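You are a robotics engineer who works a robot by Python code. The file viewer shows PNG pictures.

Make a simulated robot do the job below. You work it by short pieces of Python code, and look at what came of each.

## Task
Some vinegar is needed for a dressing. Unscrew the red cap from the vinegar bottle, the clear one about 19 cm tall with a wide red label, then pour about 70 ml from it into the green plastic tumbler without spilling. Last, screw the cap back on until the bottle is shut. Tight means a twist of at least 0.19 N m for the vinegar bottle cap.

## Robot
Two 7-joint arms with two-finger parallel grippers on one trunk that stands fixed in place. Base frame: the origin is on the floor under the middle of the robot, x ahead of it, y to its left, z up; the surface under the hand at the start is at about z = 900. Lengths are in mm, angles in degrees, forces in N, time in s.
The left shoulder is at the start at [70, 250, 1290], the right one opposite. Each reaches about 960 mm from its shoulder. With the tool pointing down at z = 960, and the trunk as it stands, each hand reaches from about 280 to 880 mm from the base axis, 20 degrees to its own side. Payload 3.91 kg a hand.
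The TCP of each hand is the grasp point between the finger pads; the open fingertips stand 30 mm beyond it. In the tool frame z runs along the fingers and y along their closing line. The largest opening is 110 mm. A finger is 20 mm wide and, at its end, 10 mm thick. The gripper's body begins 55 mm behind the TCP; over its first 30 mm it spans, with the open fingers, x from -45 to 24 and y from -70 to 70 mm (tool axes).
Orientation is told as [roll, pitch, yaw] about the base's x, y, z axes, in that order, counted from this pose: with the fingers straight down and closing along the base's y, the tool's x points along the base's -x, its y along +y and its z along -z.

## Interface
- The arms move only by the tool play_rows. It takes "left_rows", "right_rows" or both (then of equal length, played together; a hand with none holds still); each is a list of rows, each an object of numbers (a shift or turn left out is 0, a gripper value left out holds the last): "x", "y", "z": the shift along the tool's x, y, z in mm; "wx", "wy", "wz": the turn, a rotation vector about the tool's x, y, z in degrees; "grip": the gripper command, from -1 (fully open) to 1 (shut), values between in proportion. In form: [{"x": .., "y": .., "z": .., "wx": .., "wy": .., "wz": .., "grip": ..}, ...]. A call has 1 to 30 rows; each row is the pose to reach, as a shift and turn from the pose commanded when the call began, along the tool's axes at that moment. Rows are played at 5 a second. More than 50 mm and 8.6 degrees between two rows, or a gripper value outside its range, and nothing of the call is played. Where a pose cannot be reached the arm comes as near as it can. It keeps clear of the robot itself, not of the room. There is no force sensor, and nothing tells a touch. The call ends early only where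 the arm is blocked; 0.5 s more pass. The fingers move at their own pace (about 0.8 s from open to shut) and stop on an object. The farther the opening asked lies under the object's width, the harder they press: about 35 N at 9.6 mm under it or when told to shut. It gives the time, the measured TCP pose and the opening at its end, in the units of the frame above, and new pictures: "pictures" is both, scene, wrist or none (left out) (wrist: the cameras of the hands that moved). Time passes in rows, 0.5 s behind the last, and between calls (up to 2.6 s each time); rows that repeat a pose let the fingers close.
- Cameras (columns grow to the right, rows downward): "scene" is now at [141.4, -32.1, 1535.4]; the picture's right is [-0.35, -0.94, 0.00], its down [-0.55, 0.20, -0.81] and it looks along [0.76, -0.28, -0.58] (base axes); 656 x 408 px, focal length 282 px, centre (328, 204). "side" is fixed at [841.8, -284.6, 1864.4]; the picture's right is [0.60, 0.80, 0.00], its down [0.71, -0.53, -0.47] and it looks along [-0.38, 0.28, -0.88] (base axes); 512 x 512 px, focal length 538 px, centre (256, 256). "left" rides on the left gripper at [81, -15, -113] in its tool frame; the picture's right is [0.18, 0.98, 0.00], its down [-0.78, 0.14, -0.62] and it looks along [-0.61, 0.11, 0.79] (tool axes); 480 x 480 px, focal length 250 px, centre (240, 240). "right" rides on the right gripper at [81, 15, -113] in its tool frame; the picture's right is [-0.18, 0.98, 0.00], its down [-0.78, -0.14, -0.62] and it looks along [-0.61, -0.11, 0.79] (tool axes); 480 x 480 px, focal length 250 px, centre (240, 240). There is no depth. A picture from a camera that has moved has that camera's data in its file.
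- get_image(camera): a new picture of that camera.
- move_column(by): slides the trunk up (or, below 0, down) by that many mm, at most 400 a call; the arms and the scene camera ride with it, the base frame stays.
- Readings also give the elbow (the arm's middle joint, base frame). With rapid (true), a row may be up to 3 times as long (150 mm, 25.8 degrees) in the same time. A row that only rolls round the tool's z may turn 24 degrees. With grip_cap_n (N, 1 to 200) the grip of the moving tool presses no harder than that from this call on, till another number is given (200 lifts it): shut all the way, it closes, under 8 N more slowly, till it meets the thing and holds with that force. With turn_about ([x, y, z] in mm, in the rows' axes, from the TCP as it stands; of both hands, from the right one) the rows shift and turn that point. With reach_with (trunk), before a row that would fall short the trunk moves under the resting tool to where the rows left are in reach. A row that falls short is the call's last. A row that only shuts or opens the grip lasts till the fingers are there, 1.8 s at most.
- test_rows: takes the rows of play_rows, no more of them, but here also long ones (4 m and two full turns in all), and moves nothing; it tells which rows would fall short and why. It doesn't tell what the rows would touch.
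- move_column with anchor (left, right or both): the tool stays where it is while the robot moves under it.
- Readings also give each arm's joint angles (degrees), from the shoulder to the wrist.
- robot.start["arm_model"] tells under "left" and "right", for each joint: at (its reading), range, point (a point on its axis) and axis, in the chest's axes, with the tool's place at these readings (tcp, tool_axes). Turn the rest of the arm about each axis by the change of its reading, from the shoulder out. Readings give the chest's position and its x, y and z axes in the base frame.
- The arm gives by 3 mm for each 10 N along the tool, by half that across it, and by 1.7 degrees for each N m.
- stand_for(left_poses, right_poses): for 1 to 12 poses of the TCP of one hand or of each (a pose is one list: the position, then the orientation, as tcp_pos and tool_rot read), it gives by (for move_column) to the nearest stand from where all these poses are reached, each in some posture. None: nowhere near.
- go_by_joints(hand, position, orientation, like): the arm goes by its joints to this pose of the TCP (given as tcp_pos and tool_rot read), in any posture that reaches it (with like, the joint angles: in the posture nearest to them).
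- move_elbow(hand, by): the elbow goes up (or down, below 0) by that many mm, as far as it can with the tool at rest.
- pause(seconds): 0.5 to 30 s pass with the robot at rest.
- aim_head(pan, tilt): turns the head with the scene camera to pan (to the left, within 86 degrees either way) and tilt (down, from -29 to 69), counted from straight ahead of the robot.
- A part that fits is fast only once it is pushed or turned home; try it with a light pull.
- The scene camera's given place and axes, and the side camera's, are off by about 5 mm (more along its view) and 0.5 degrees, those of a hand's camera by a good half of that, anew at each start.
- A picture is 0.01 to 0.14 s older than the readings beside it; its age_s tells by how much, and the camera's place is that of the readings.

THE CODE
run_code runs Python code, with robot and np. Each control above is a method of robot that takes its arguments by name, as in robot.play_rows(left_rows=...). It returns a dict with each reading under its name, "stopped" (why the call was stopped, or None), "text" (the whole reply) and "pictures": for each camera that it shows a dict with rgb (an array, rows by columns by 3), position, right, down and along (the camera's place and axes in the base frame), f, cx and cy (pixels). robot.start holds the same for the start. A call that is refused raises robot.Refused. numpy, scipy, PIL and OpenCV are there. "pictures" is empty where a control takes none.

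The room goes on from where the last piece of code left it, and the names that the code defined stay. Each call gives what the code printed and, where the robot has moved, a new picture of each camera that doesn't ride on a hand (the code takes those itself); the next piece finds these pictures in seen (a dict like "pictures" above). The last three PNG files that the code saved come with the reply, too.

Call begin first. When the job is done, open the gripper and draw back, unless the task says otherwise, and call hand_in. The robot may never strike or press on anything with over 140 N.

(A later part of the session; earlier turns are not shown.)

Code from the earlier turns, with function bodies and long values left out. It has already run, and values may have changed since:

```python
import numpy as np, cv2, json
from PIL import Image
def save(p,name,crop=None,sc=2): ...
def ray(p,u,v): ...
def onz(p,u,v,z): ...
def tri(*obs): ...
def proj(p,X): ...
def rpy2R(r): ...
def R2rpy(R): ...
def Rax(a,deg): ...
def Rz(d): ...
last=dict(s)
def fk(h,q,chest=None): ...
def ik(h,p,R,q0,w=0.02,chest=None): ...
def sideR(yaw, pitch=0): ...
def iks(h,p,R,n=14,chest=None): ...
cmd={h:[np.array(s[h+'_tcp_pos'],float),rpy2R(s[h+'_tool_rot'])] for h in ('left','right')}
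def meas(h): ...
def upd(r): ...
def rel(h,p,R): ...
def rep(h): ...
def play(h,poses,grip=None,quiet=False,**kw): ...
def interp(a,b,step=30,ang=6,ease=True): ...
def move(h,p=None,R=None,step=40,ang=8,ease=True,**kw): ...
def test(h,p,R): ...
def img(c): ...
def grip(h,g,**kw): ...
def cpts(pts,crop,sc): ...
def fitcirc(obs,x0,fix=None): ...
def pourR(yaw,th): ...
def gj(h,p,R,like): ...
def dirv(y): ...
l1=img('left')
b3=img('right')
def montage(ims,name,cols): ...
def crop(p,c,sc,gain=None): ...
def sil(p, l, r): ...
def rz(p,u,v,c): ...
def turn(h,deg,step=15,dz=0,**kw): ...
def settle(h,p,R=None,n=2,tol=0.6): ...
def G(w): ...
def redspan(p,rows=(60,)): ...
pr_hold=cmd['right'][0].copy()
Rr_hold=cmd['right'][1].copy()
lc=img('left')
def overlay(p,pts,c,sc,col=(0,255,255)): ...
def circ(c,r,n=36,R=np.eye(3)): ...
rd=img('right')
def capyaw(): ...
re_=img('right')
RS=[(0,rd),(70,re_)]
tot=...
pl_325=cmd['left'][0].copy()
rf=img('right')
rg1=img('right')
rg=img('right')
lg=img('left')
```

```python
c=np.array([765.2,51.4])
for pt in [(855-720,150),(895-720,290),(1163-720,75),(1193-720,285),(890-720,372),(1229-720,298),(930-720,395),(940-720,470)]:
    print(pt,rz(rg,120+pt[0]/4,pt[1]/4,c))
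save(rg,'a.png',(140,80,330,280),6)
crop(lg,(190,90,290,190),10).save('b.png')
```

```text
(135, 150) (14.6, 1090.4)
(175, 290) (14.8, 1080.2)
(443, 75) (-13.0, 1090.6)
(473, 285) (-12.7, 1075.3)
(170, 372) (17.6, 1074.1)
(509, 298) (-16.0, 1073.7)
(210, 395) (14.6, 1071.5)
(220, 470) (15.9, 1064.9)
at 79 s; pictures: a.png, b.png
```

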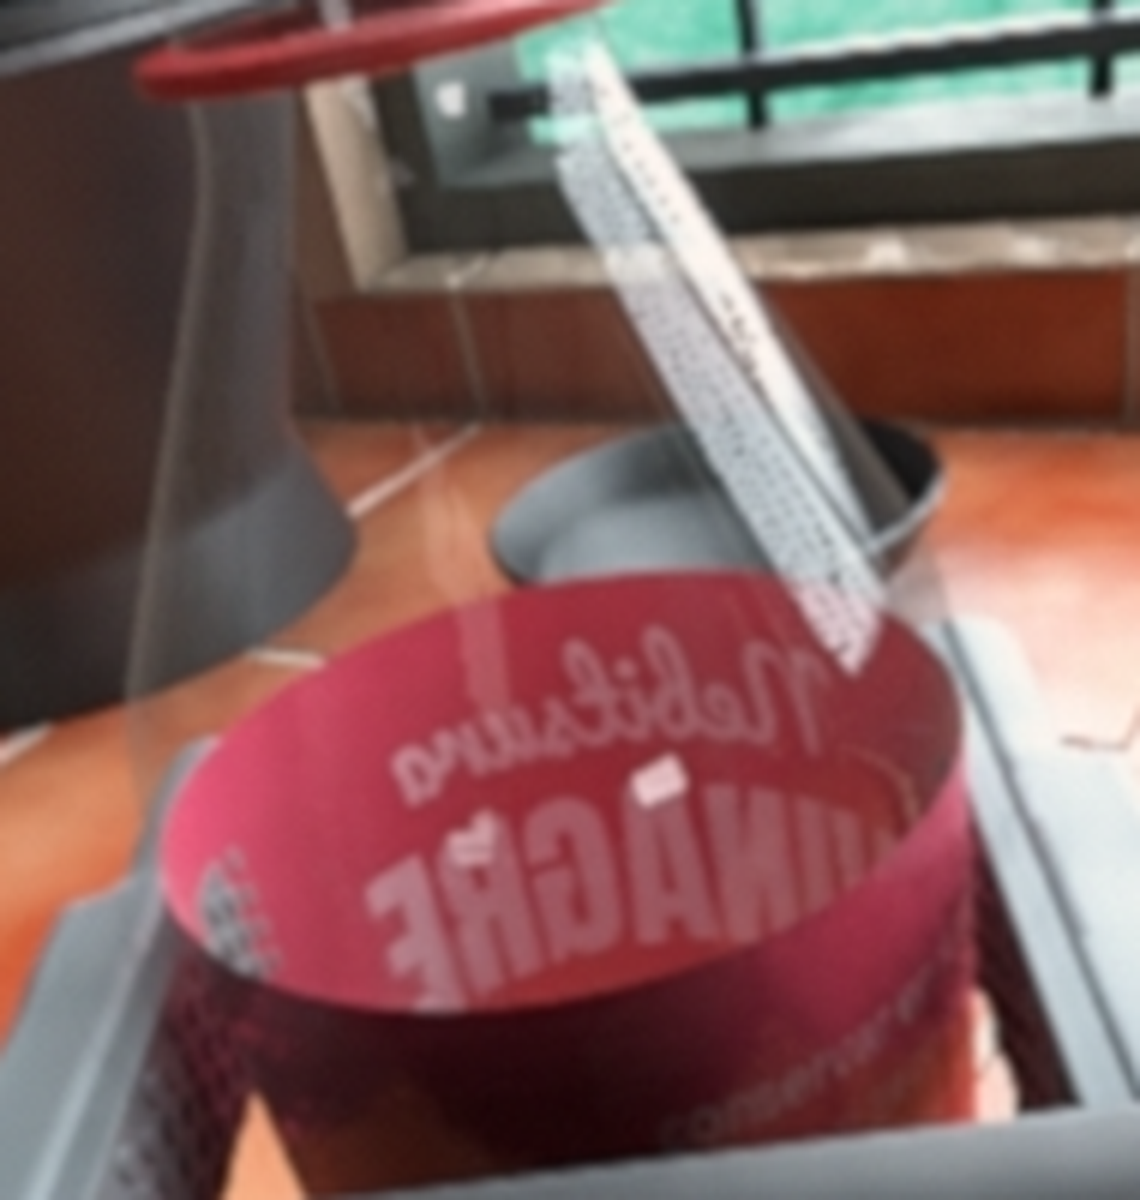

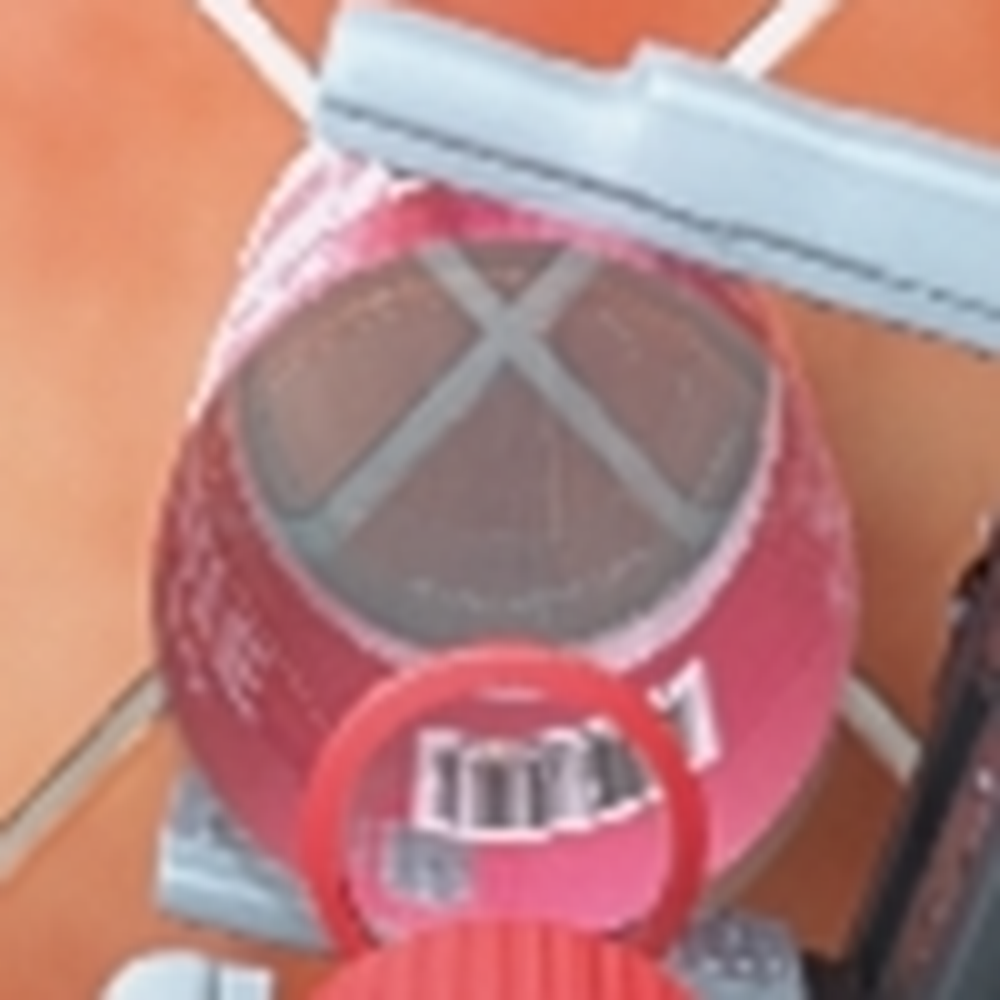

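```python
def oncyl(p,u,v,c,r,far=True):
    o,d=ray(p,u,v);a=d[:2]@d[:2];b=2*d[:2]@(o[:2]-c);cc=(o[:2]-c)@(o[:2]-c)-r*r
    D=b*b-4*a*cc
    if D<0: return None
    t=(-b+(1 if far else -1)*np.sqrt(D))/(2*a);return o+t*d
c0=np.array([764.2,51.6])
print('outside b3: red/white',oncyl(b3,80+600/3.5,810/3.5,c0,35.3,False),'label bottom',oncyl(b3,80+600/3.5,858/3.5,c0,35.3,False),'base',oncyl(b3,80+610/3.5,906/3.5,c0,33,False))
print('barcode top/bot',oncyl(b3,80+497/3.5,662/3.5,c0,35.3,False),oncyl(b3,80+522/3.5,765/3.5,c0,35.3,False))
print('inside lc: grey edge',oncyl(lc,160+480/6,120+297/6,c,34.8),'white top',oncyl(lc,160+480/6,120+328/6,c,34.8),'barcode',oncyl(lc,160+335/6,120+295/6,c,34.8),oncyl(lc,160+325/6,120+358/6,c,34.8))
print('inside l1: grey edge',oncyl(l1,120+415/4,60+516/4,c0,34.8),'white top',oncyl(l1,120+415/4,60+526/4,c0,34.8))
for pt in [(190,110),(200,200),(178,380),(148,560),(127,720),(140,800),(160,860),(596,45),(700,220),(800,350),(905,500),(945,610),(965,740)]:
    print(pt,rz(rg,140+pt[0]/6,80+pt[1]/6,c))
```

```text
outside b3: red/white [734.8  32.1 941.8] label bottom [733.3  34.5 924. ] base [735.3  35.7 901.8]
barcode top/bot [728.9  51.5 991.3] [728.9  51.8 958.2]
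inside lc: grey edge [731.1  58.2 933.9] white top [731.1  58.2 949.1] barcode [748.   81.6 964.2] [747.5  81.4 989.9]
inside l1: grey edge [799.   52.9 937.8] white top [799.   53.3 946.1]
(190, 110) (14.9, 1071.7)
(200, 200) (16.0, 1066.5)
(178, 380) (21.3, 1056.2)
(148, 560) (27.7, 1045.2)
(127, 720) (33.5, 1034.7)
(140, 800) (35.0, 1028.3)
(160, 860) (35.4, 1022.8)
(596, 45) (-12.2, 1070.0)
(700, 220) (-17.4, 1058.5)
(800, 350) (-23.4, 1048.9)
(905, 500) (-30.2, 1037.2)
(945, 610) (-32.8, 1028.2)
(965, 740) (-33.9, 1016.5)
at 79 s; pictures: none, as the robot has not moved
```

```python
ZB=np.array([900,902,906,1024,1028,1035,1046,1057,1066,1070,1090.5]);RB=np.array([31,33,34.8,34.8,34.3,32.2,26.0,19.8,15,13.7,13.7])
def held(th,wall=1.0,zlip=1090.5,rlip=None,dh=0):
    z=np.arange(902.25,1090.5,0.5);r=np.interp(z,ZB,RB)-wall
    rl=13.7-wall if rlip is None else rlip
    t=np.radians(th)
    # height = z cos t - u sin t ; u toward the pour side
    h=zlip*np.cos(t)-rl*np.sin(t)+dh
    u0=np.clip((z*np.cos(t)-h)/np.sin(t)/r,-1,1)
    return float(np.sum(r*r*(np.arccos(u0)-u0*np.sqrt(1-u0*u0)))*0.5/1000)
for th in range(56,100,2): print(th,round(held(th)),end=' | ')
CUP=np.array([646.0,-292.5,1004.5])
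# lip in the right tool frame
pm,Rm=meas('right')
ax=np.array([765.2,51.4,0])
mouth_t=Rm.T@(np.array([765.0,51.9,1090.5])-pm);print('\nmouth in tool',mouth_t)
MOUTH=np.array([87.8,-0.5,0.8]);LIP=MOUTH+np.array([0,-13.2,0])
def pourpose(yaw,th,lip):
    R=pourR(yaw,th);return np.array(lip)-R@LIP,R
print(pourR(0,0)@np.array([0,-1,0]),pourR(0,90)@np.array([1,0,0]))
def clearance(yaw,th,lip):
    p,R=pourpose(yaw,th,lip)
    z=np.arange(900,1090.6,2.);r=np.interp(z,ZB,RB);r[(z>1072)&(z<1077)]=17
    a=np.radians(np.arange(0,360,6))
    X=np.stack([np.repeat(z-1090.5+MOUTH[0],len(a)),(r[:,None]*np.cos(a)).ravel()+MOUTH[1],(r[:,None]*np.sin(a)).ravel()+MOUTH[2]],1)
    F=np.array([[x,y,zz] for x in (-10,0,10) for y in (-55,-45,-35,35,55) for zz in range(-55,31,5)])
    H=np.array([[x,y,zz] for x in range(-45,25,6) for y in range(-70,71,10) for zz in (-55,-85)])
    out=[]
    for Y in (X,F,H):
        W=p+Y@R.T;rr=np.hypot(W[:,0]-CUP[0],W[:,1]-CUP[1]);ro=37.6-(CUP[2]-np.minimum(W[:,2],CUP[2]))*0.075
        d=np.hypot(np.maximum(rr-ro,0),np.maximum(W[:,2]-CUP[2],0));out+= [round(float(d.min()),1),round(float(W[:,2].min()))]
    return out
for th in (40,50,60,70,80,90):
    print(th,[clearance(10,th,CUP+Rz(10)@np.array([0,-10,h])) for h in (20,30,45)])
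```

```text
56 523 | 58 518 | 60 513 | 62 507 | 64 500 | 66 491 | 68 480 | 70 467 | 72 451 | 74 431 | 76 404 | 78 370 | 80 333 | 82 293 | 84 253 | 86 213 | 88 173 | 90 135 | 92 99 | 94 67 | 96 40 | 98 22 | 
mouth in tool [87.2 -0.6  0.5]
[0. 1. 0.] [0. 1. 0.]
40 [[0.0, 867, 0.0, 923, 24.1, 887], [0.0, 877, 0.0, 933, 23.4, 897], [0.0, 892, 0.0, 948, 22.2, 912]]
50 [[0.0, 888, 10.1, 930, 28.5, 896], [0.0, 898, 9.3, 940, 27.7, 906], [0.7, 913, 8.2, 955, 26.6, 921]]
60 [[0.0, 913, 23.2, 940, 35.5, 909], [2.3, 923, 22.5, 950, 34.8, 919], [9.9, 938, 21.4, 965, 33.7, 934]]
70 [[2.8, 941, 34.8, 952, 43.9, 926], [9.3, 951, 34.0, 962, 43.1, 936], [19.0, 966, 32.9, 977, 42.0, 951]]
80 [[8.6, 971, 44.4, 967, 52.4, 946], [16.4, 981, 43.7, 977, 51.6, 956], [27.9, 996, 42.5, 992, 50.5, 971]]
90 [[14.6, 1003, 50.3, 983, 57.5, 968], [23.3, 1013, 50.3, 993, 57.5, 978], [36.4, 1028, 50.3, 1008, 57.4, 993]]
at 79 s; pictures: none, as the robot has not moved
```

```python
move('left',pl_325+[0,0,70],step=20,quiet=True)
move('left',[660,230,1220],step=35)
turn('left',-125,step=18)
YAW=10
def lipat(off,h): return CUP+Rz(YAW)@np.array([0,off,h])
seq=[(pr_hold+[0,0,140],Rr_hold),(np.array([700,-150,1142.]),sideR(20)),(np.array([660,-420,1142.]),sideR(YAW)),
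     pourpose(YAW,40,lipat(-45,130)),pourpose(YAW,65,lipat(-15,70)),pourpose(YAW,78,lipat(-5,35)),pourpose(YAW,85,lipat(-5,27)),pourpose(YAW,97,lipat(-5,27))]
for p,R in seq: print(p)
print(robot.test_rows(right_rows=[rel('right',*x) for x in seq])['text'])
```

```text
left t 83.2 pos [ 659.   230.2 1219.5] err [-1.   0.2 -0.5] rerr [0.14, -0.02, -0.0] open 32.5 q [97.1, 38.7, -85.1, 85.7, 94.6, -99.7, 172.5] elb [390.7, 487.6, 1350.7]
left t 85.1 pos [ 660.1  230.1 1220.1] err [0.1 0.1 0.1] rerr [-0.1, 0.1, 0.3] open 32.5 q [94.8, 38.5, -81.7, 85.4, 92.9, -101.4, 47.8] elb [392.0, 483.2, 1341.4]
[ 763.9   50.5 1142.1]
[ 700. -150. 1142.]
[ 660. -420. 1142.]
[ 664.6 -402.9 1076. ]
[ 662.6 -391.5 1049.8]
[ 661.5 -384.9 1034.6]
[ 661.5 -384.9 1037.5]
[ 660.9 -381.7 1055.8]
every row is in reach
at 85 s; pictures: scene, side
```

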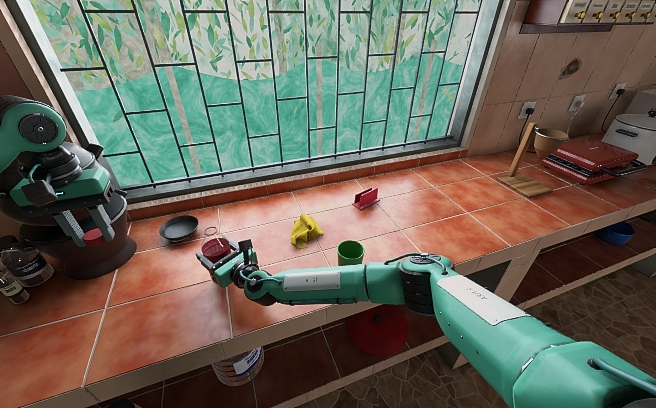

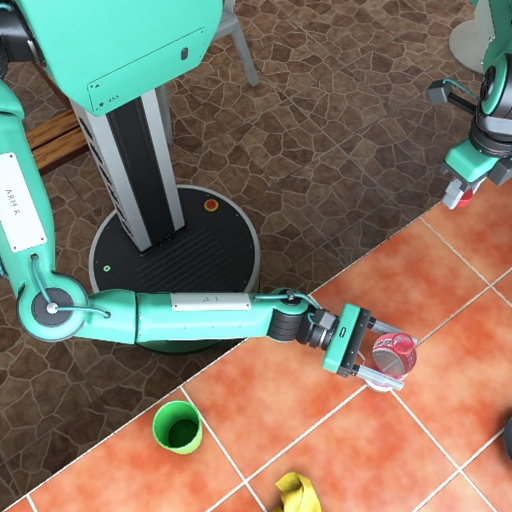

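```python
move('right',pr_hold+[0,0,145],step=18)
move('right',[700,-150,1147.],sideR(20),step=25)
move('right',[662,-420,1147.],sideR(YAW),step=25)
rr=img('right');save(rr,'a.png',None,2)
```

```text
right t 88.5 pos [ 764.8   51.2 1147.5] err [0.9 0.7 0.4] rerr [-0.03, 0.3, 0.1] open 68.7 q [73.4, 21.2, -90.4, 87.5, -24.3, -37.8, -78.5] elb [434.9, -375.1, 1200.5]
right t 92.1 pos [ 700.4 -148.7 1147.4] err [0.4 1.3 0.4] rerr [0.09, 0.05, 0.2] open 68.7 q [71.4, 47.7, -91.1, 109.8, -27.2, -44.3, -76.1] elb [340.5, -532.7, 1217.0]
right t 96.7 pos [ 662.6 -421.5 1146.5] err [ 0.6 -1.5 -0.5] rerr [0.0, 0.0, 0.3] open 68.7 q [62.8, 77.0, -83.4, 109.7, -45.9, -29.0, -53.3] elb [168.6, -634.3, 1258.7]
at 97 s; pictures: scene, side, a.png
```

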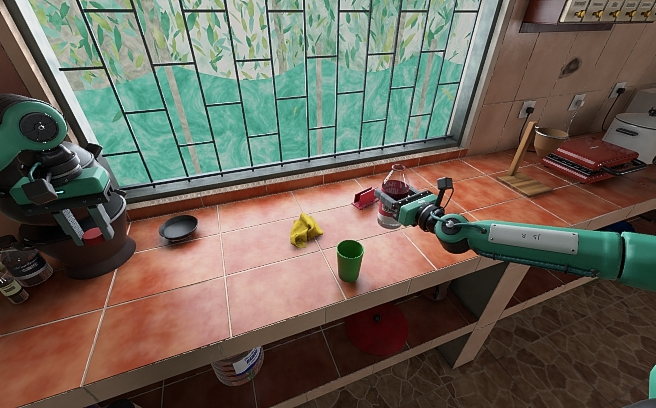

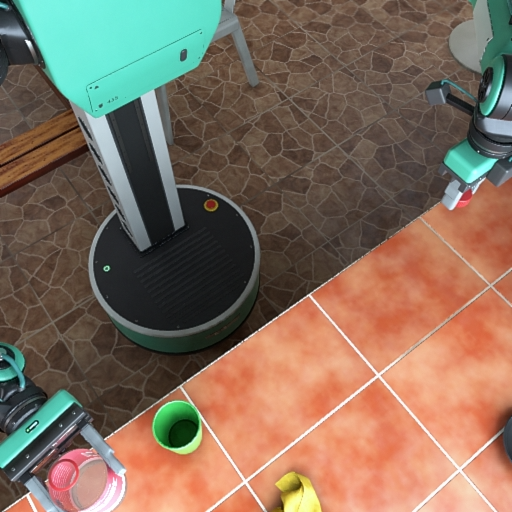

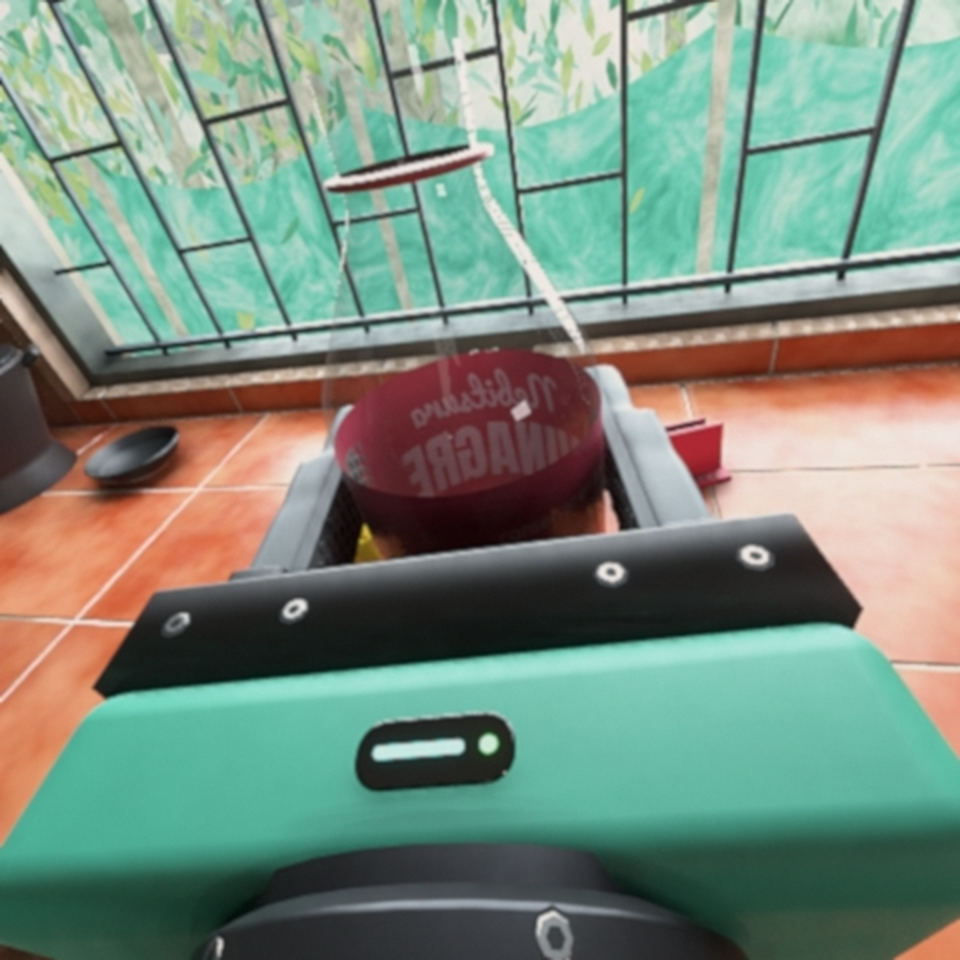

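```python
move('right',*pourpose(YAW,40,lipat(-45,140)),step=15,ang=4)
move('right',*pourpose(YAW,62,lipat(-12,75)),step=12,ang=2.5)
upd(robot.pause(seconds=1))
def upright(p,c,sc,rot): return crop(p,c,sc).rotate(rot,expand=True,resample=Image.BICUBIC)
r62=img('right');upright(r62,(60,0,360,300),3.5,90).save('a.png')
```

```text
right t 100.0 pos [ 664.6 -403.2 1086.6] err [-0.  -0.3  0.6] rerr [-0.0, 0.0, 0.1] open 68.7 q [64.9, 72.4, -93.5, 106.5, -54.1, -36.0, -86.2] elb [196.7, -624.2, 1244.3]
right t 103.0 pos [ 661.7 -386.7 1049.9] err [-0.2  0.4 -0.5] rerr [0.1, 0.02, 0.1] open 68.7 q [63.6, 69.3, -96.9, 104.9, -56.9, -40.5, -106.3] elb [211.8, -615.6, 1232.7]
at 104 s; pictures: scene, side, a.png
```

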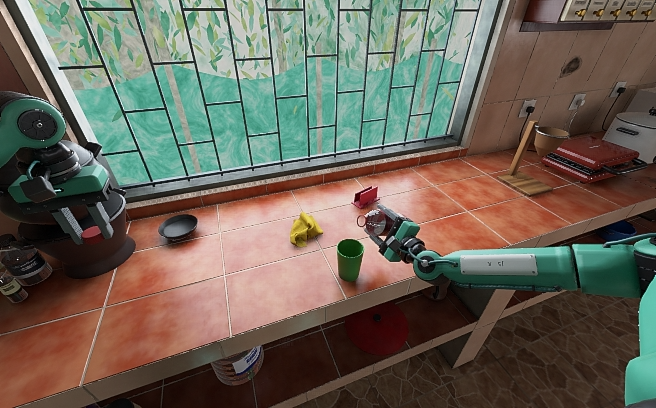

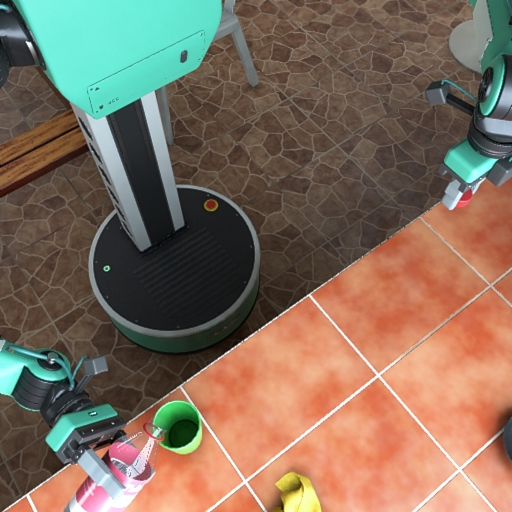

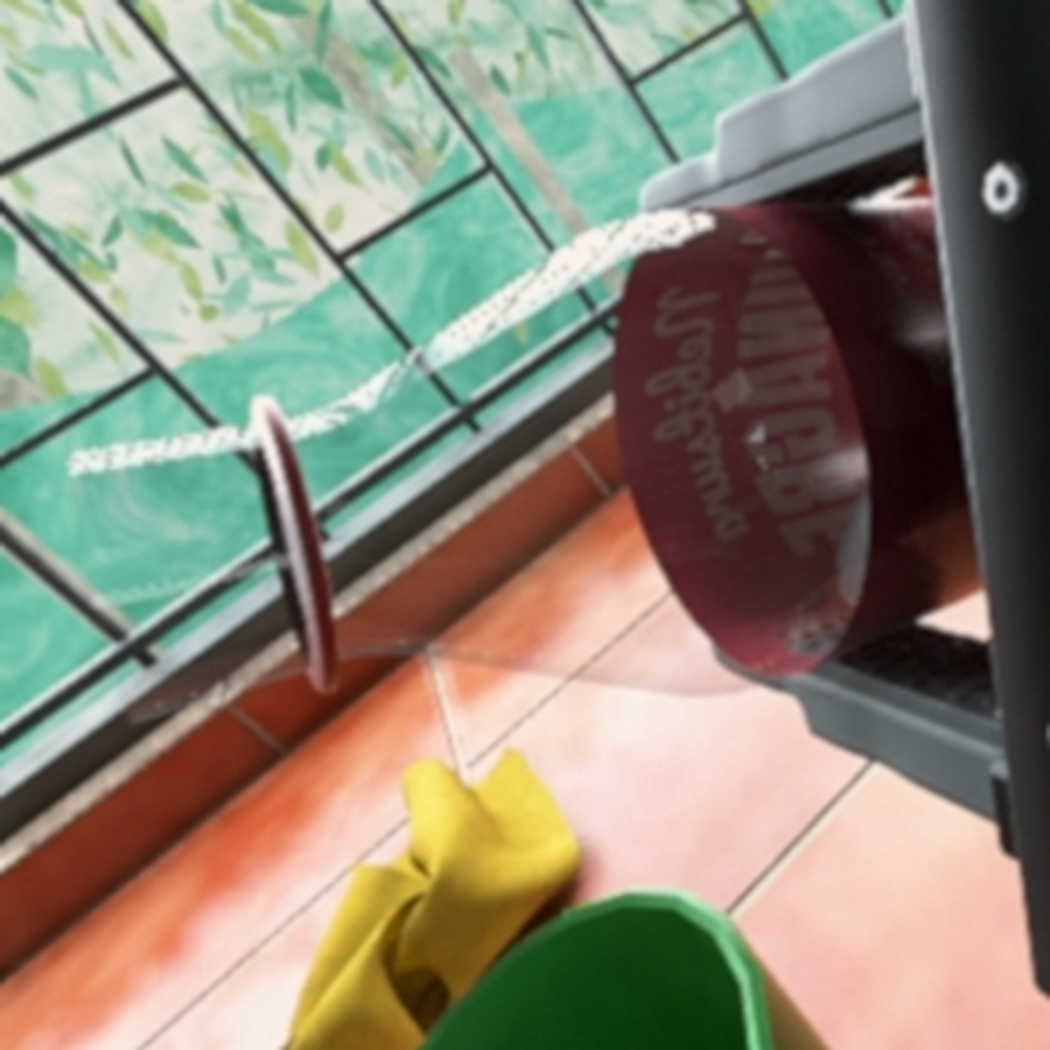

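```python
CAMT=np.array([81,-15,-113.])
def lookpose(az,off,zc,tilt):
    # camera at azimuth az from the tumbler, tool x toward the tumbler
    u=-dirv(az);t=np.radians(tilt);up=np.array([0,0,1.])
    z=u*np.sin(t)-up*np.cos(t);x=u*np.cos(t)+up*np.sin(t);y=np.cross(z,x)
    R=np.stack([x,y,z],1);cam=np.r_[CUP[:2],zc]-u*off
    return cam-R@CAMT,R
for az in (90,110,130):
    p,R=lookpose(az,88,1165,30);print(az,p,R2rpy(R));
    print(robot.test_rows(left_rows=[rel('left',p+[0,60,150],R),rel('left',p,R)])['text'])
    q,e=ik('left',p,R,np.array(last['left_joint angles']));print(q,e,fk('left',q)[2][3],fk('left',q)[2][5])
```

```text
90 [ 631.  -190.9 1026.6] [ 0. 30. 90.]
every row is in reach
[ 71.5  -0.3 -78.5  65.9  82.5 -65.8 151.1] 0.01340322690816015 [ 451.1  227.9 1182. ] [ 631.1  -95.9 1191.2]
110 [ 597.1 -202.1 1026.6] [  0.  30. 110.]
every row is in reach
[ 110.5  -13.4 -137.7   78.2  135.9  -18.7  172. ] 0.03746630327159243 [ 437.2  143.6 1426.4] [ 564.8 -112.9 1191.2]
130 [ 569.2 -224.3 1026.6] [  0.  30. 130.]
left hand would fall short: row 1, 2 (row 1: joint 5, 7 at its end (1 is at the shoulder); short by 15.0 mm and 5.0 degrees; another posture of the arm reaches the last pose; with reach_with the robot looks for a place from which the rows are in reach)
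[ 119.1  -23.  -147.    82.3  164.    -8.9  172. ] 40.23542834158224 [ 396.5   82.9 1467.3] [ 533.4 -126.7 1194. ]
at 104 s; pictures: scene, side
```

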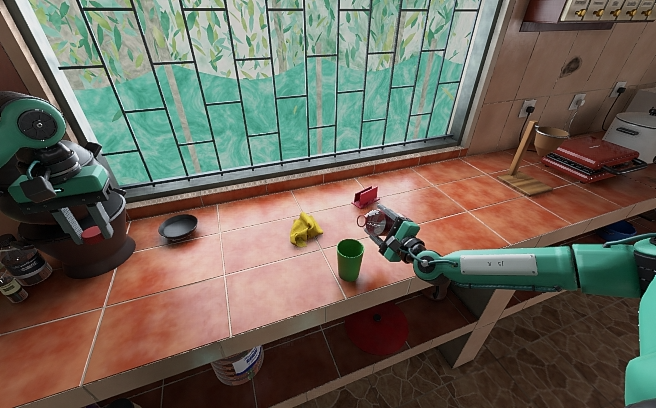

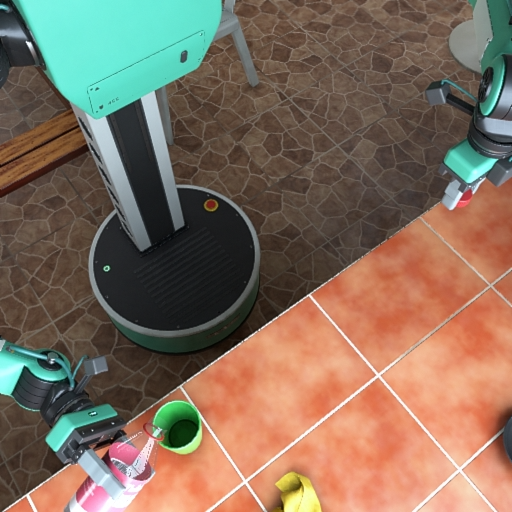

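```python
pL,RL=lookpose(72,88,1165,30)
print(robot.test_rows(left_rows=[rel('left',pL+[0,130,130],RL),rel('left',pL,RL)])['text'])
move('left',pL+[0,130,130],RL,step=35)
move('left',pL,RL,step=20);upd(robot.pause(seconds=0.5))
e0=img('left');save(e0,'a.png',None,2);crop(e0,(170,50,320,200),7,0.6).save('b.png')
```

```text
every row is in reach
left t 108.0 pos [ 662.   -59.8 1157.4] err [-1.1  1.4  0.8] rerr [0.1, -0.03, -0.0] open 32.5 q [85.2, 13.4, -79.2, 70.0, 105.9, -79.0, 126.7] elb [464.6, 321.9, 1282.2]
left t 111.1 pos [ 663.  -190.3 1026.7] err [-0.1  0.9  0.1] rerr [0.12, 0.05, -0.05] open 32.5 q [76.8, -5.7, -83.6, 49.0, 100.4, -70.1, 121.1] elb [453.2, 188.6, 1218.0]
at 112 s; pictures: scene, side, a.png, b.png
```

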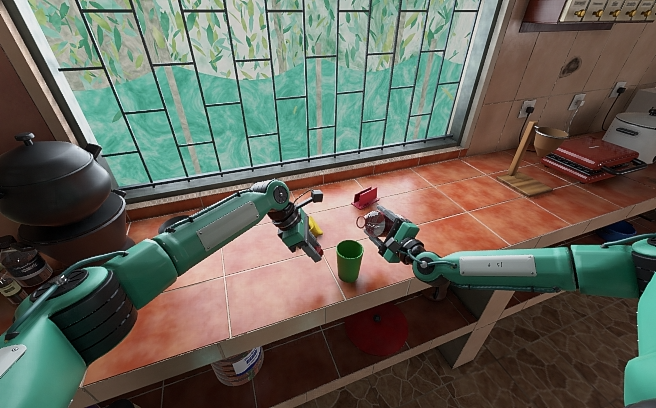

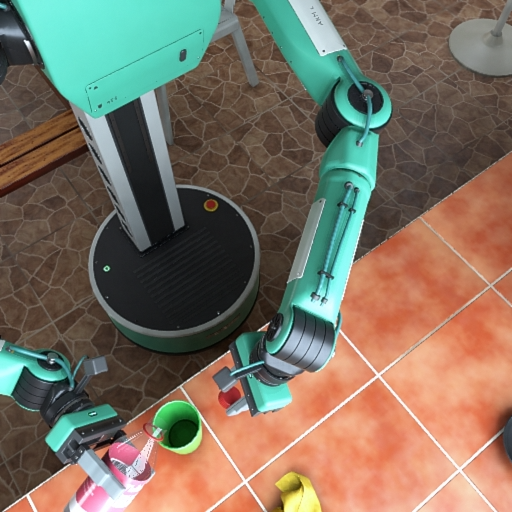

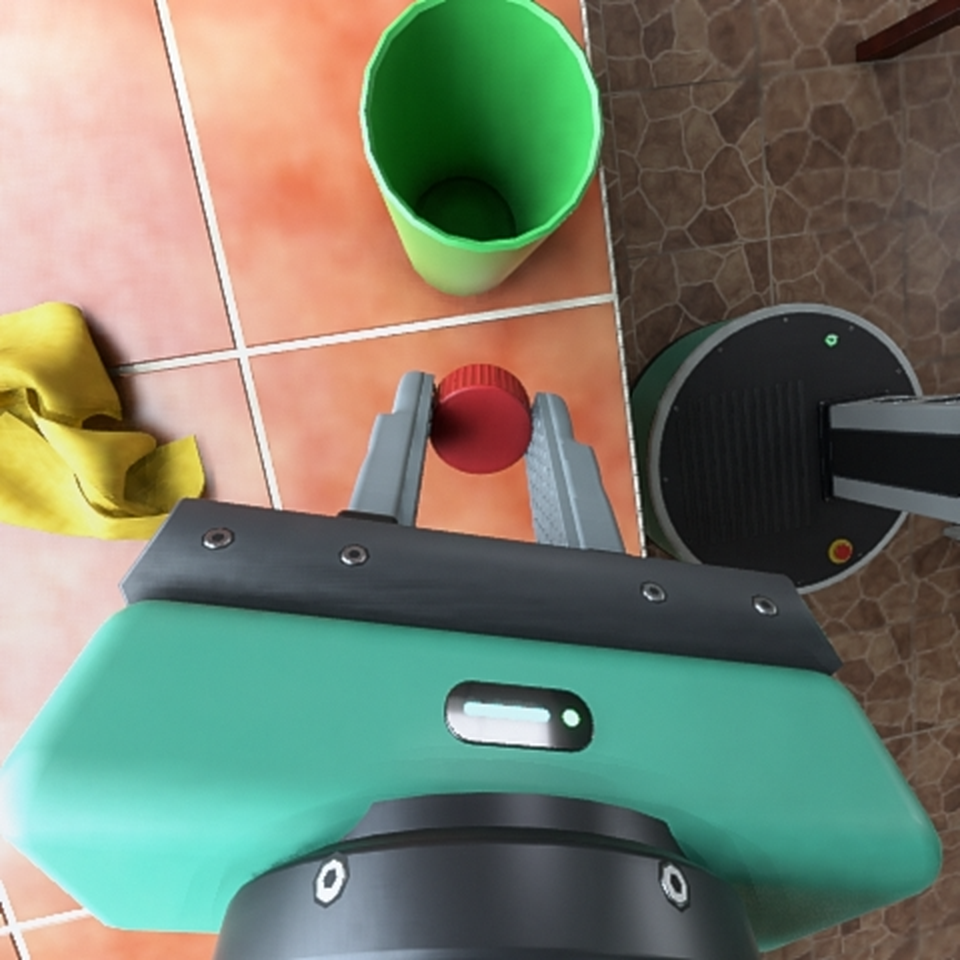

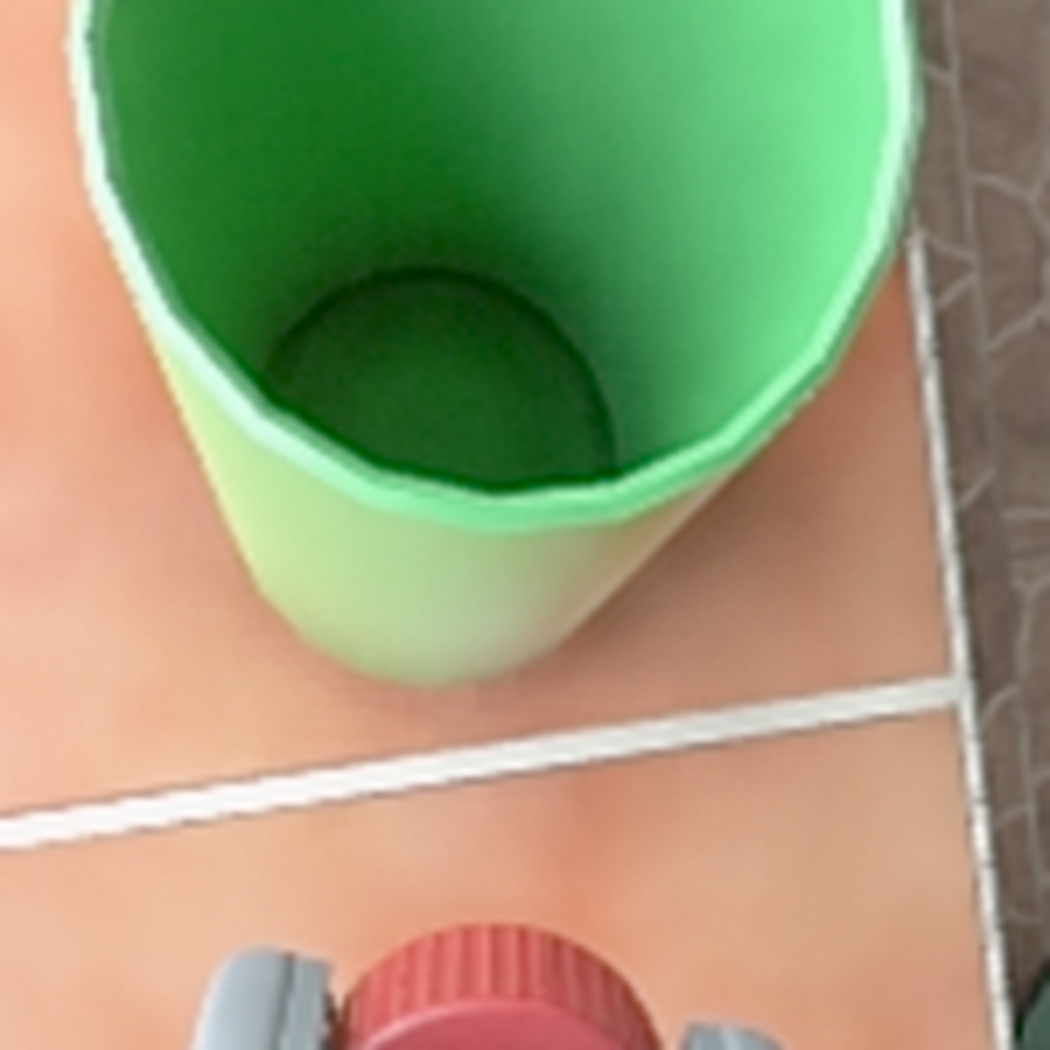

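```python
pL,RL=lookpose(72,97,1180,40)
move('left',pL,RL,step=10,ang=3)
move('right',*pourpose(YAW,76,lipat(-6,40)),step=8,ang=1.5)
upd(robot.pause(seconds=1))
e0=img('left');r76=img('right')
def lipnow():
    pm,Rm=meas('right');return pm+Rm@LIP,np.degrees(np.arccos(Rm[2,0]))
print(lipnow())
overlay(e0,list(circ(CUP,34.4))+list(circ([646,-292.5,902],26.5))+[lipnow()[0]],(130,0,350,220),5).save('a.png')
upright(r76,(60,0,360,300),3.5,90).save('b.png')
```

```text
left t 113.2 pos [ 657.9 -205.4 1042.6] err [-0.5  0.3  1.2] rerr [0.05, 0.15, -0.23] open 32.5 q [74.0, -4.9, -78.2, 49.6, 104.1, -67.8, 117.5] elb [454.5, 196.7, 1203.0]
right t 116.6 pos [ 661.9 -385.4 1037.2] err [0.3 0.3 0.6] rerr [0.21, -0.06, 0.18] open 68.7 q [63.1, 67.9, -98.7, 103.3, -59.1, -42.4, -118.1] elb [217.7, -613.2, 1226.4]
(array([ 647.2, -298.1, 1045.1]), np.float64(75.9))
at 118 s; pictures: scene, side, a.png, b.png
```

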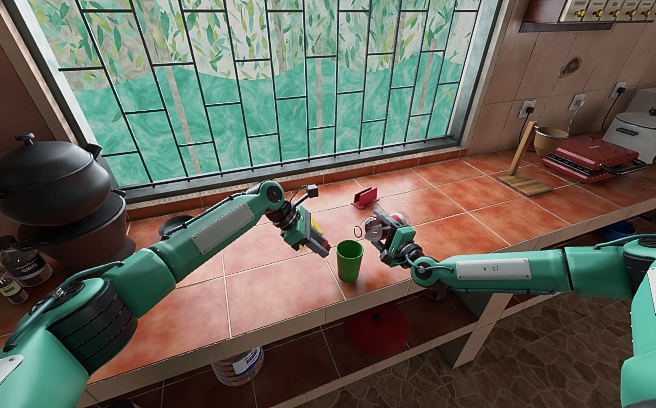

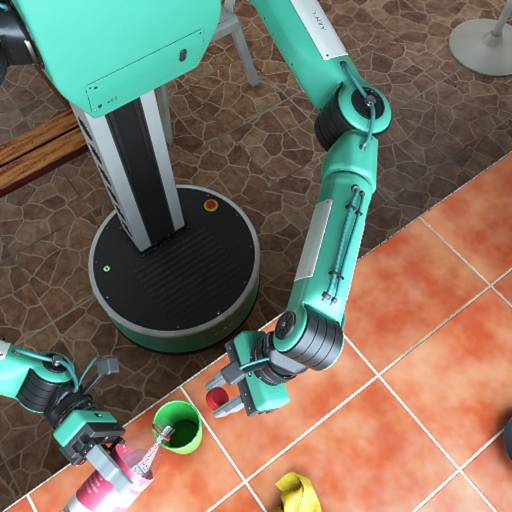

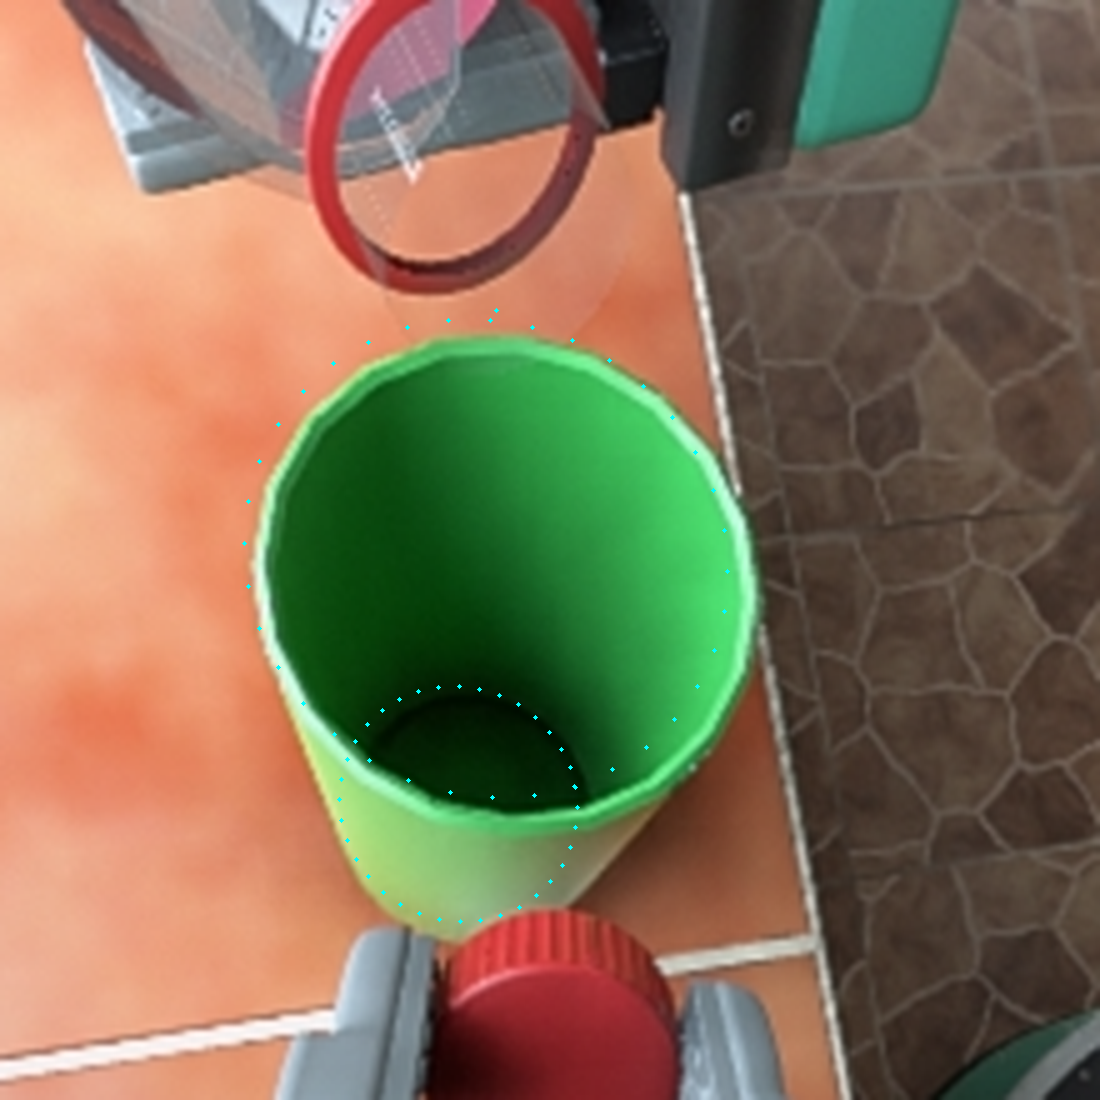

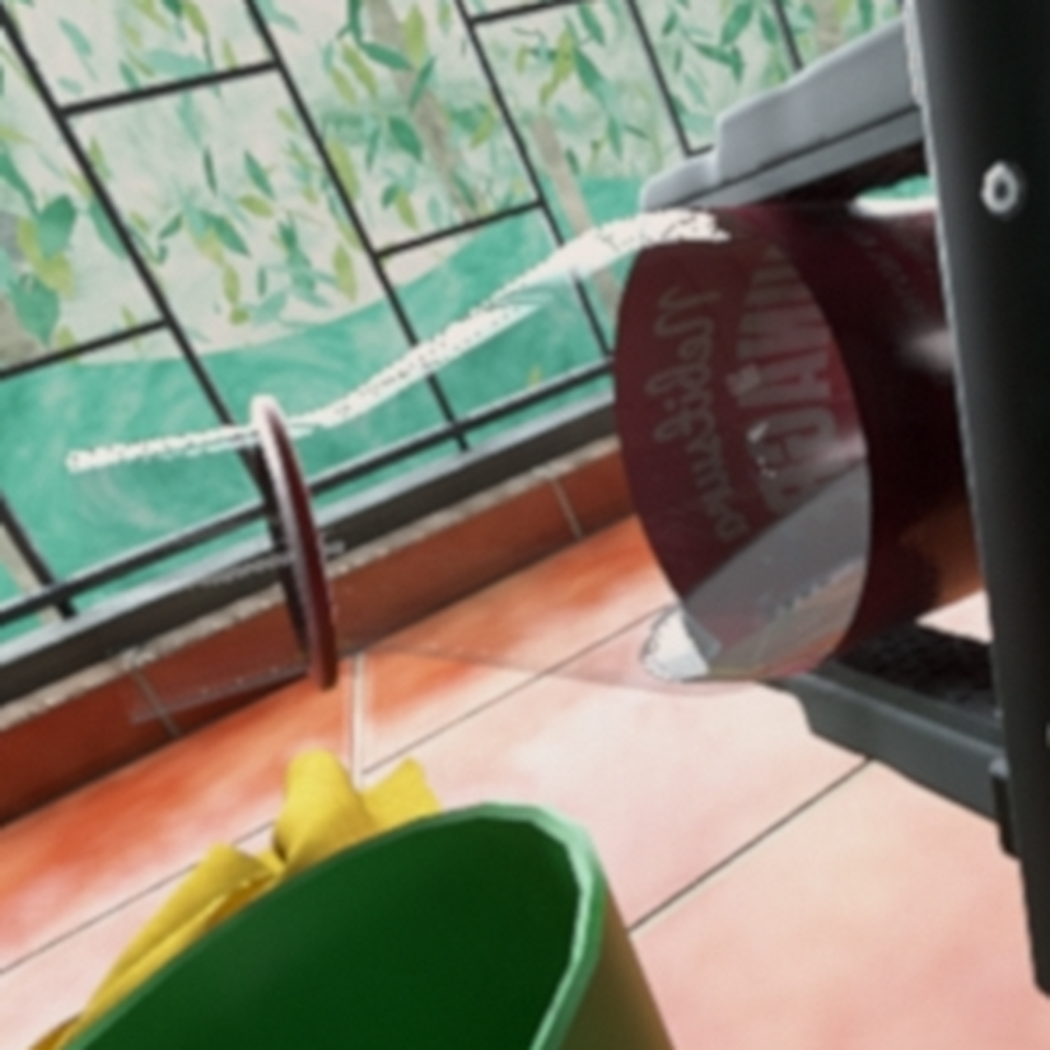

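```python
def bot2w(z,r,n=36):
    pm,Rm=meas('right');a=np.linspace(0,2*np.pi,n,endpoint=False)
    X=np.stack([0*a+z-1090.5+MOUTH[0],r*np.cos(a)+MOUTH[1],r*np.sin(a)+MOUTH[2]],1);return pm+X@Rm.T
pts=np.r_[bot2w(1090.5,13.7),bot2w(1074,16.8),bot2w(1019,35.3)]
overlay(e0,pts,(130,0,350,220),5).save('a.png')
def surfpts(vol,th=None,wall=1.0):
    pm,Rm=meas('right');th=np.degrees(np.arccos(Rm[2,0]))
    from scipy.optimize import brentq
    dh=brentq(lambda d:held(th,wall,dh=d)-vol,-150,60)
    t=np.radians(th);h=1090.5*np.cos(t)-(13.7-wall)*np.sin(t)+dh
    z=np.arange(990,1090.5,2.);r=np.interp(z,ZB,RB)-wall;u=(z*np.cos(t)-h)/np.sin(t);ok=np.abs(u)<r
    w=np.sqrt(r[ok]**2-u[ok]**2);X=np.r_[np.stack([z[ok]-1090.5,-u[ok],w],1),np.stack([z[ok]-1090.5,-u[ok],-w],1)]+MOUTH
    return pm+X@Rm.T
def overlay2(p,sets,c,sc,gain=None):
    im=np.array(crop(p,c,sc,gain))
    for pts,col in sets:
        if len(pts)==0: continue
        for q in proj(p,np.array(pts)):
            cv2.circle(im,(int(round((q[0]-c[0])*sc)),int(round((q[1]-c[1])*sc))),2,col,-1)
    return Image.fromarray(im)
overlay2(r76,[(pts,(0,255,255)),(circ(CUP,37.6),(255,255,0)),(surfpts(110),(255,0,0)),(surfpts(140),(0,0,255)),(surfpts(170),(255,0,255))],(60,0,360,300),4).rotate(90,expand=True).save('b.png')
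```

```text
at 118 s; pictures: a.png, b.png
```

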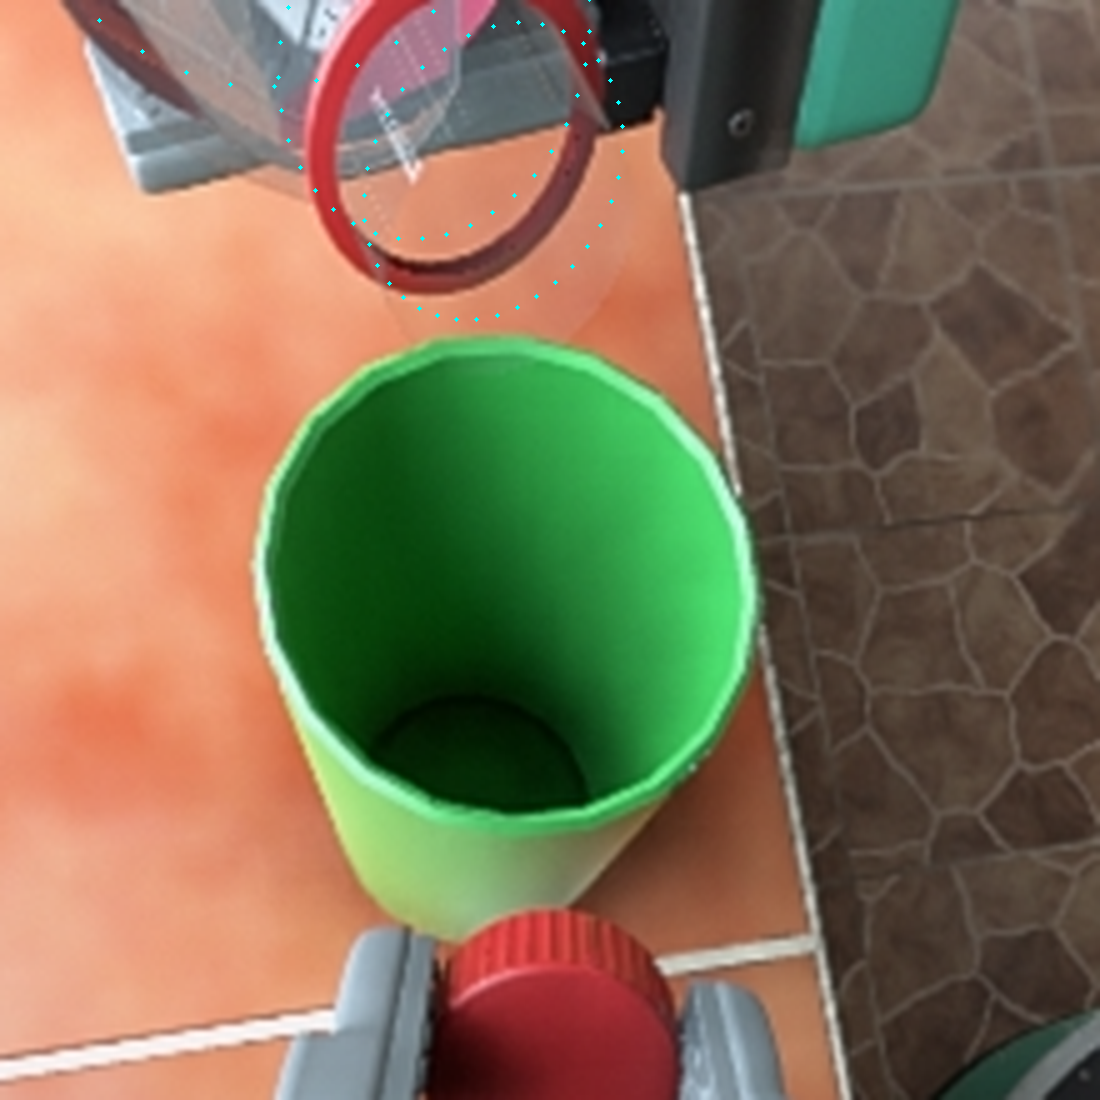

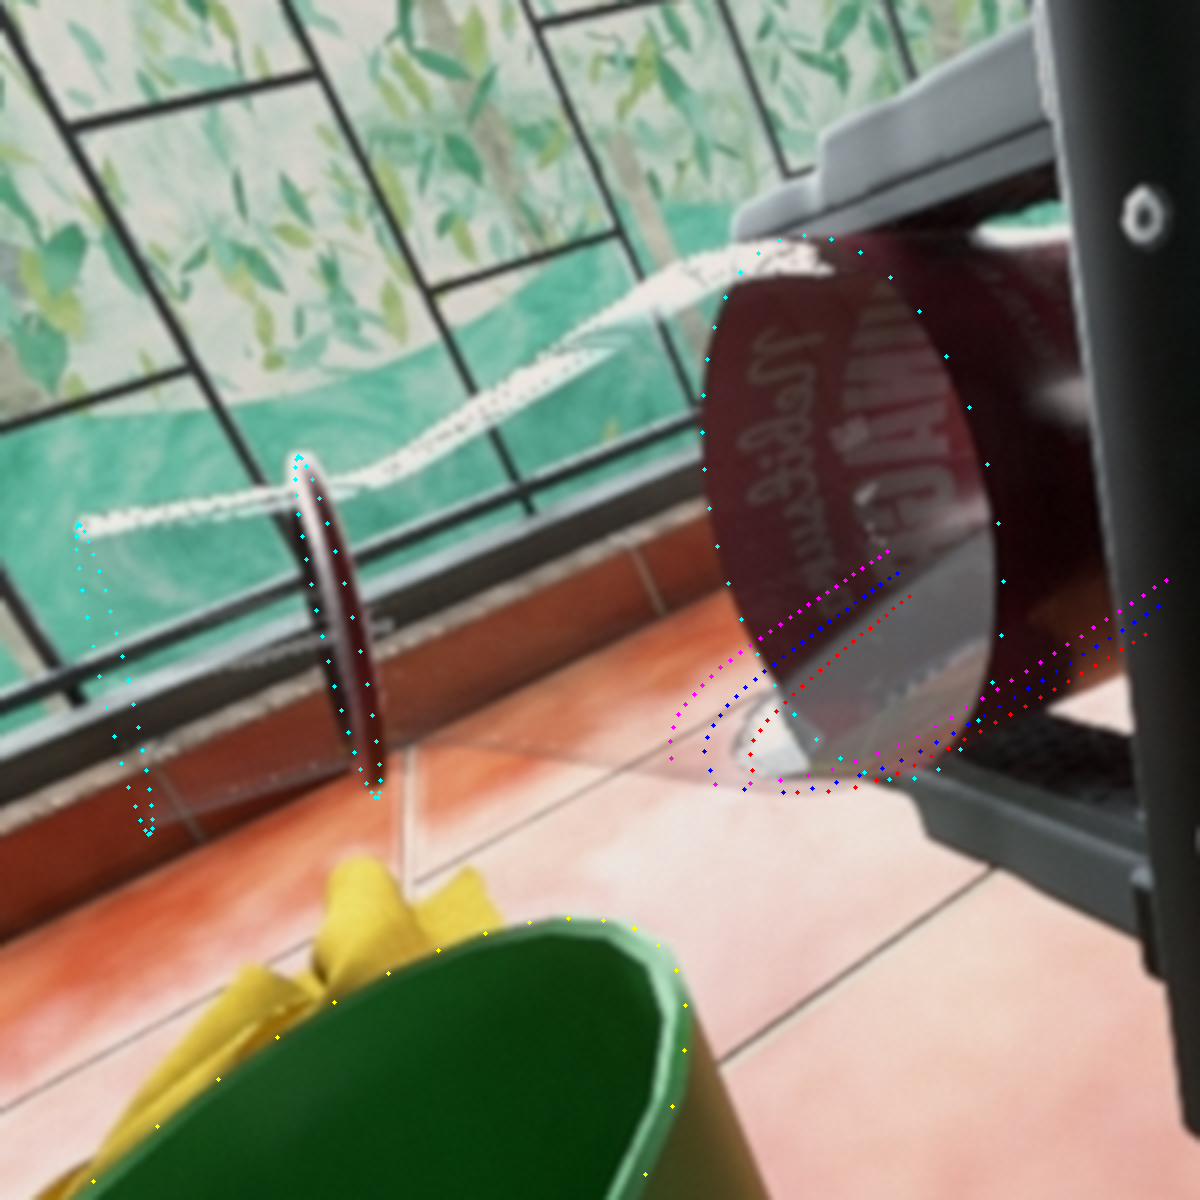

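```python
def rview(p,vols=(),sc=4,c=(60,0,360,300)):
    cols=[(255,0,0),(0,0,255),(255,0,255)]
    return overlay2(p,[(surfpts(v),cols[i]) for i,v in enumerate(vols)],c,sc).rotate(90,expand=True)
move('right',*pourpose(YAW,84,lipat(-5,30)),step=5,ang=1.0);upd(robot.pause(seconds=1))
r84=img('right');rview(r84,(110,130)).save('a.png');print(lipnow());m84=meas('right')
move('right',*pourpose(YAW,88,lipat(-5,24)),step=3,ang=0.5);upd(robot.pause(seconds=1))
r88=img('right');rview(r88,(110,130)).save('b.png');print(lipnow());m88=meas('right')
e1=img('left');save(e1,'c.png',(150,0,330,180),6)
```

```text
right t 120.1 pos [ 662.7 -384.1 1037. ] err [ 1.2  0.9 -1.9] rerr [0.18, 0.13, 0.11] open 68.7 q [63.9, 68.0, -99.4, 103.6, -58.6, -42.3, -126.3] elb [220.6, -614.4, 1230.5]
(array([ 647.9, -296.7, 1032.9]), np.float64(83.8))
right t 123.7 pos [ 661.9 -384.6 1039.5] err [ 0.5 -0.2  0.4] rerr [0.06, 0.21, 0.21] open 68.7 q [64.4, 68.1, -99.8, 103.8, -58.1, -42.3, -130.8] elb [219.0, -611.7, 1233.9]
(array([ 646.8, -297.7, 1028.9]), np.float64(87.9))
at 125 s; pictures: scene, side, a.png, b.png, c.png
```

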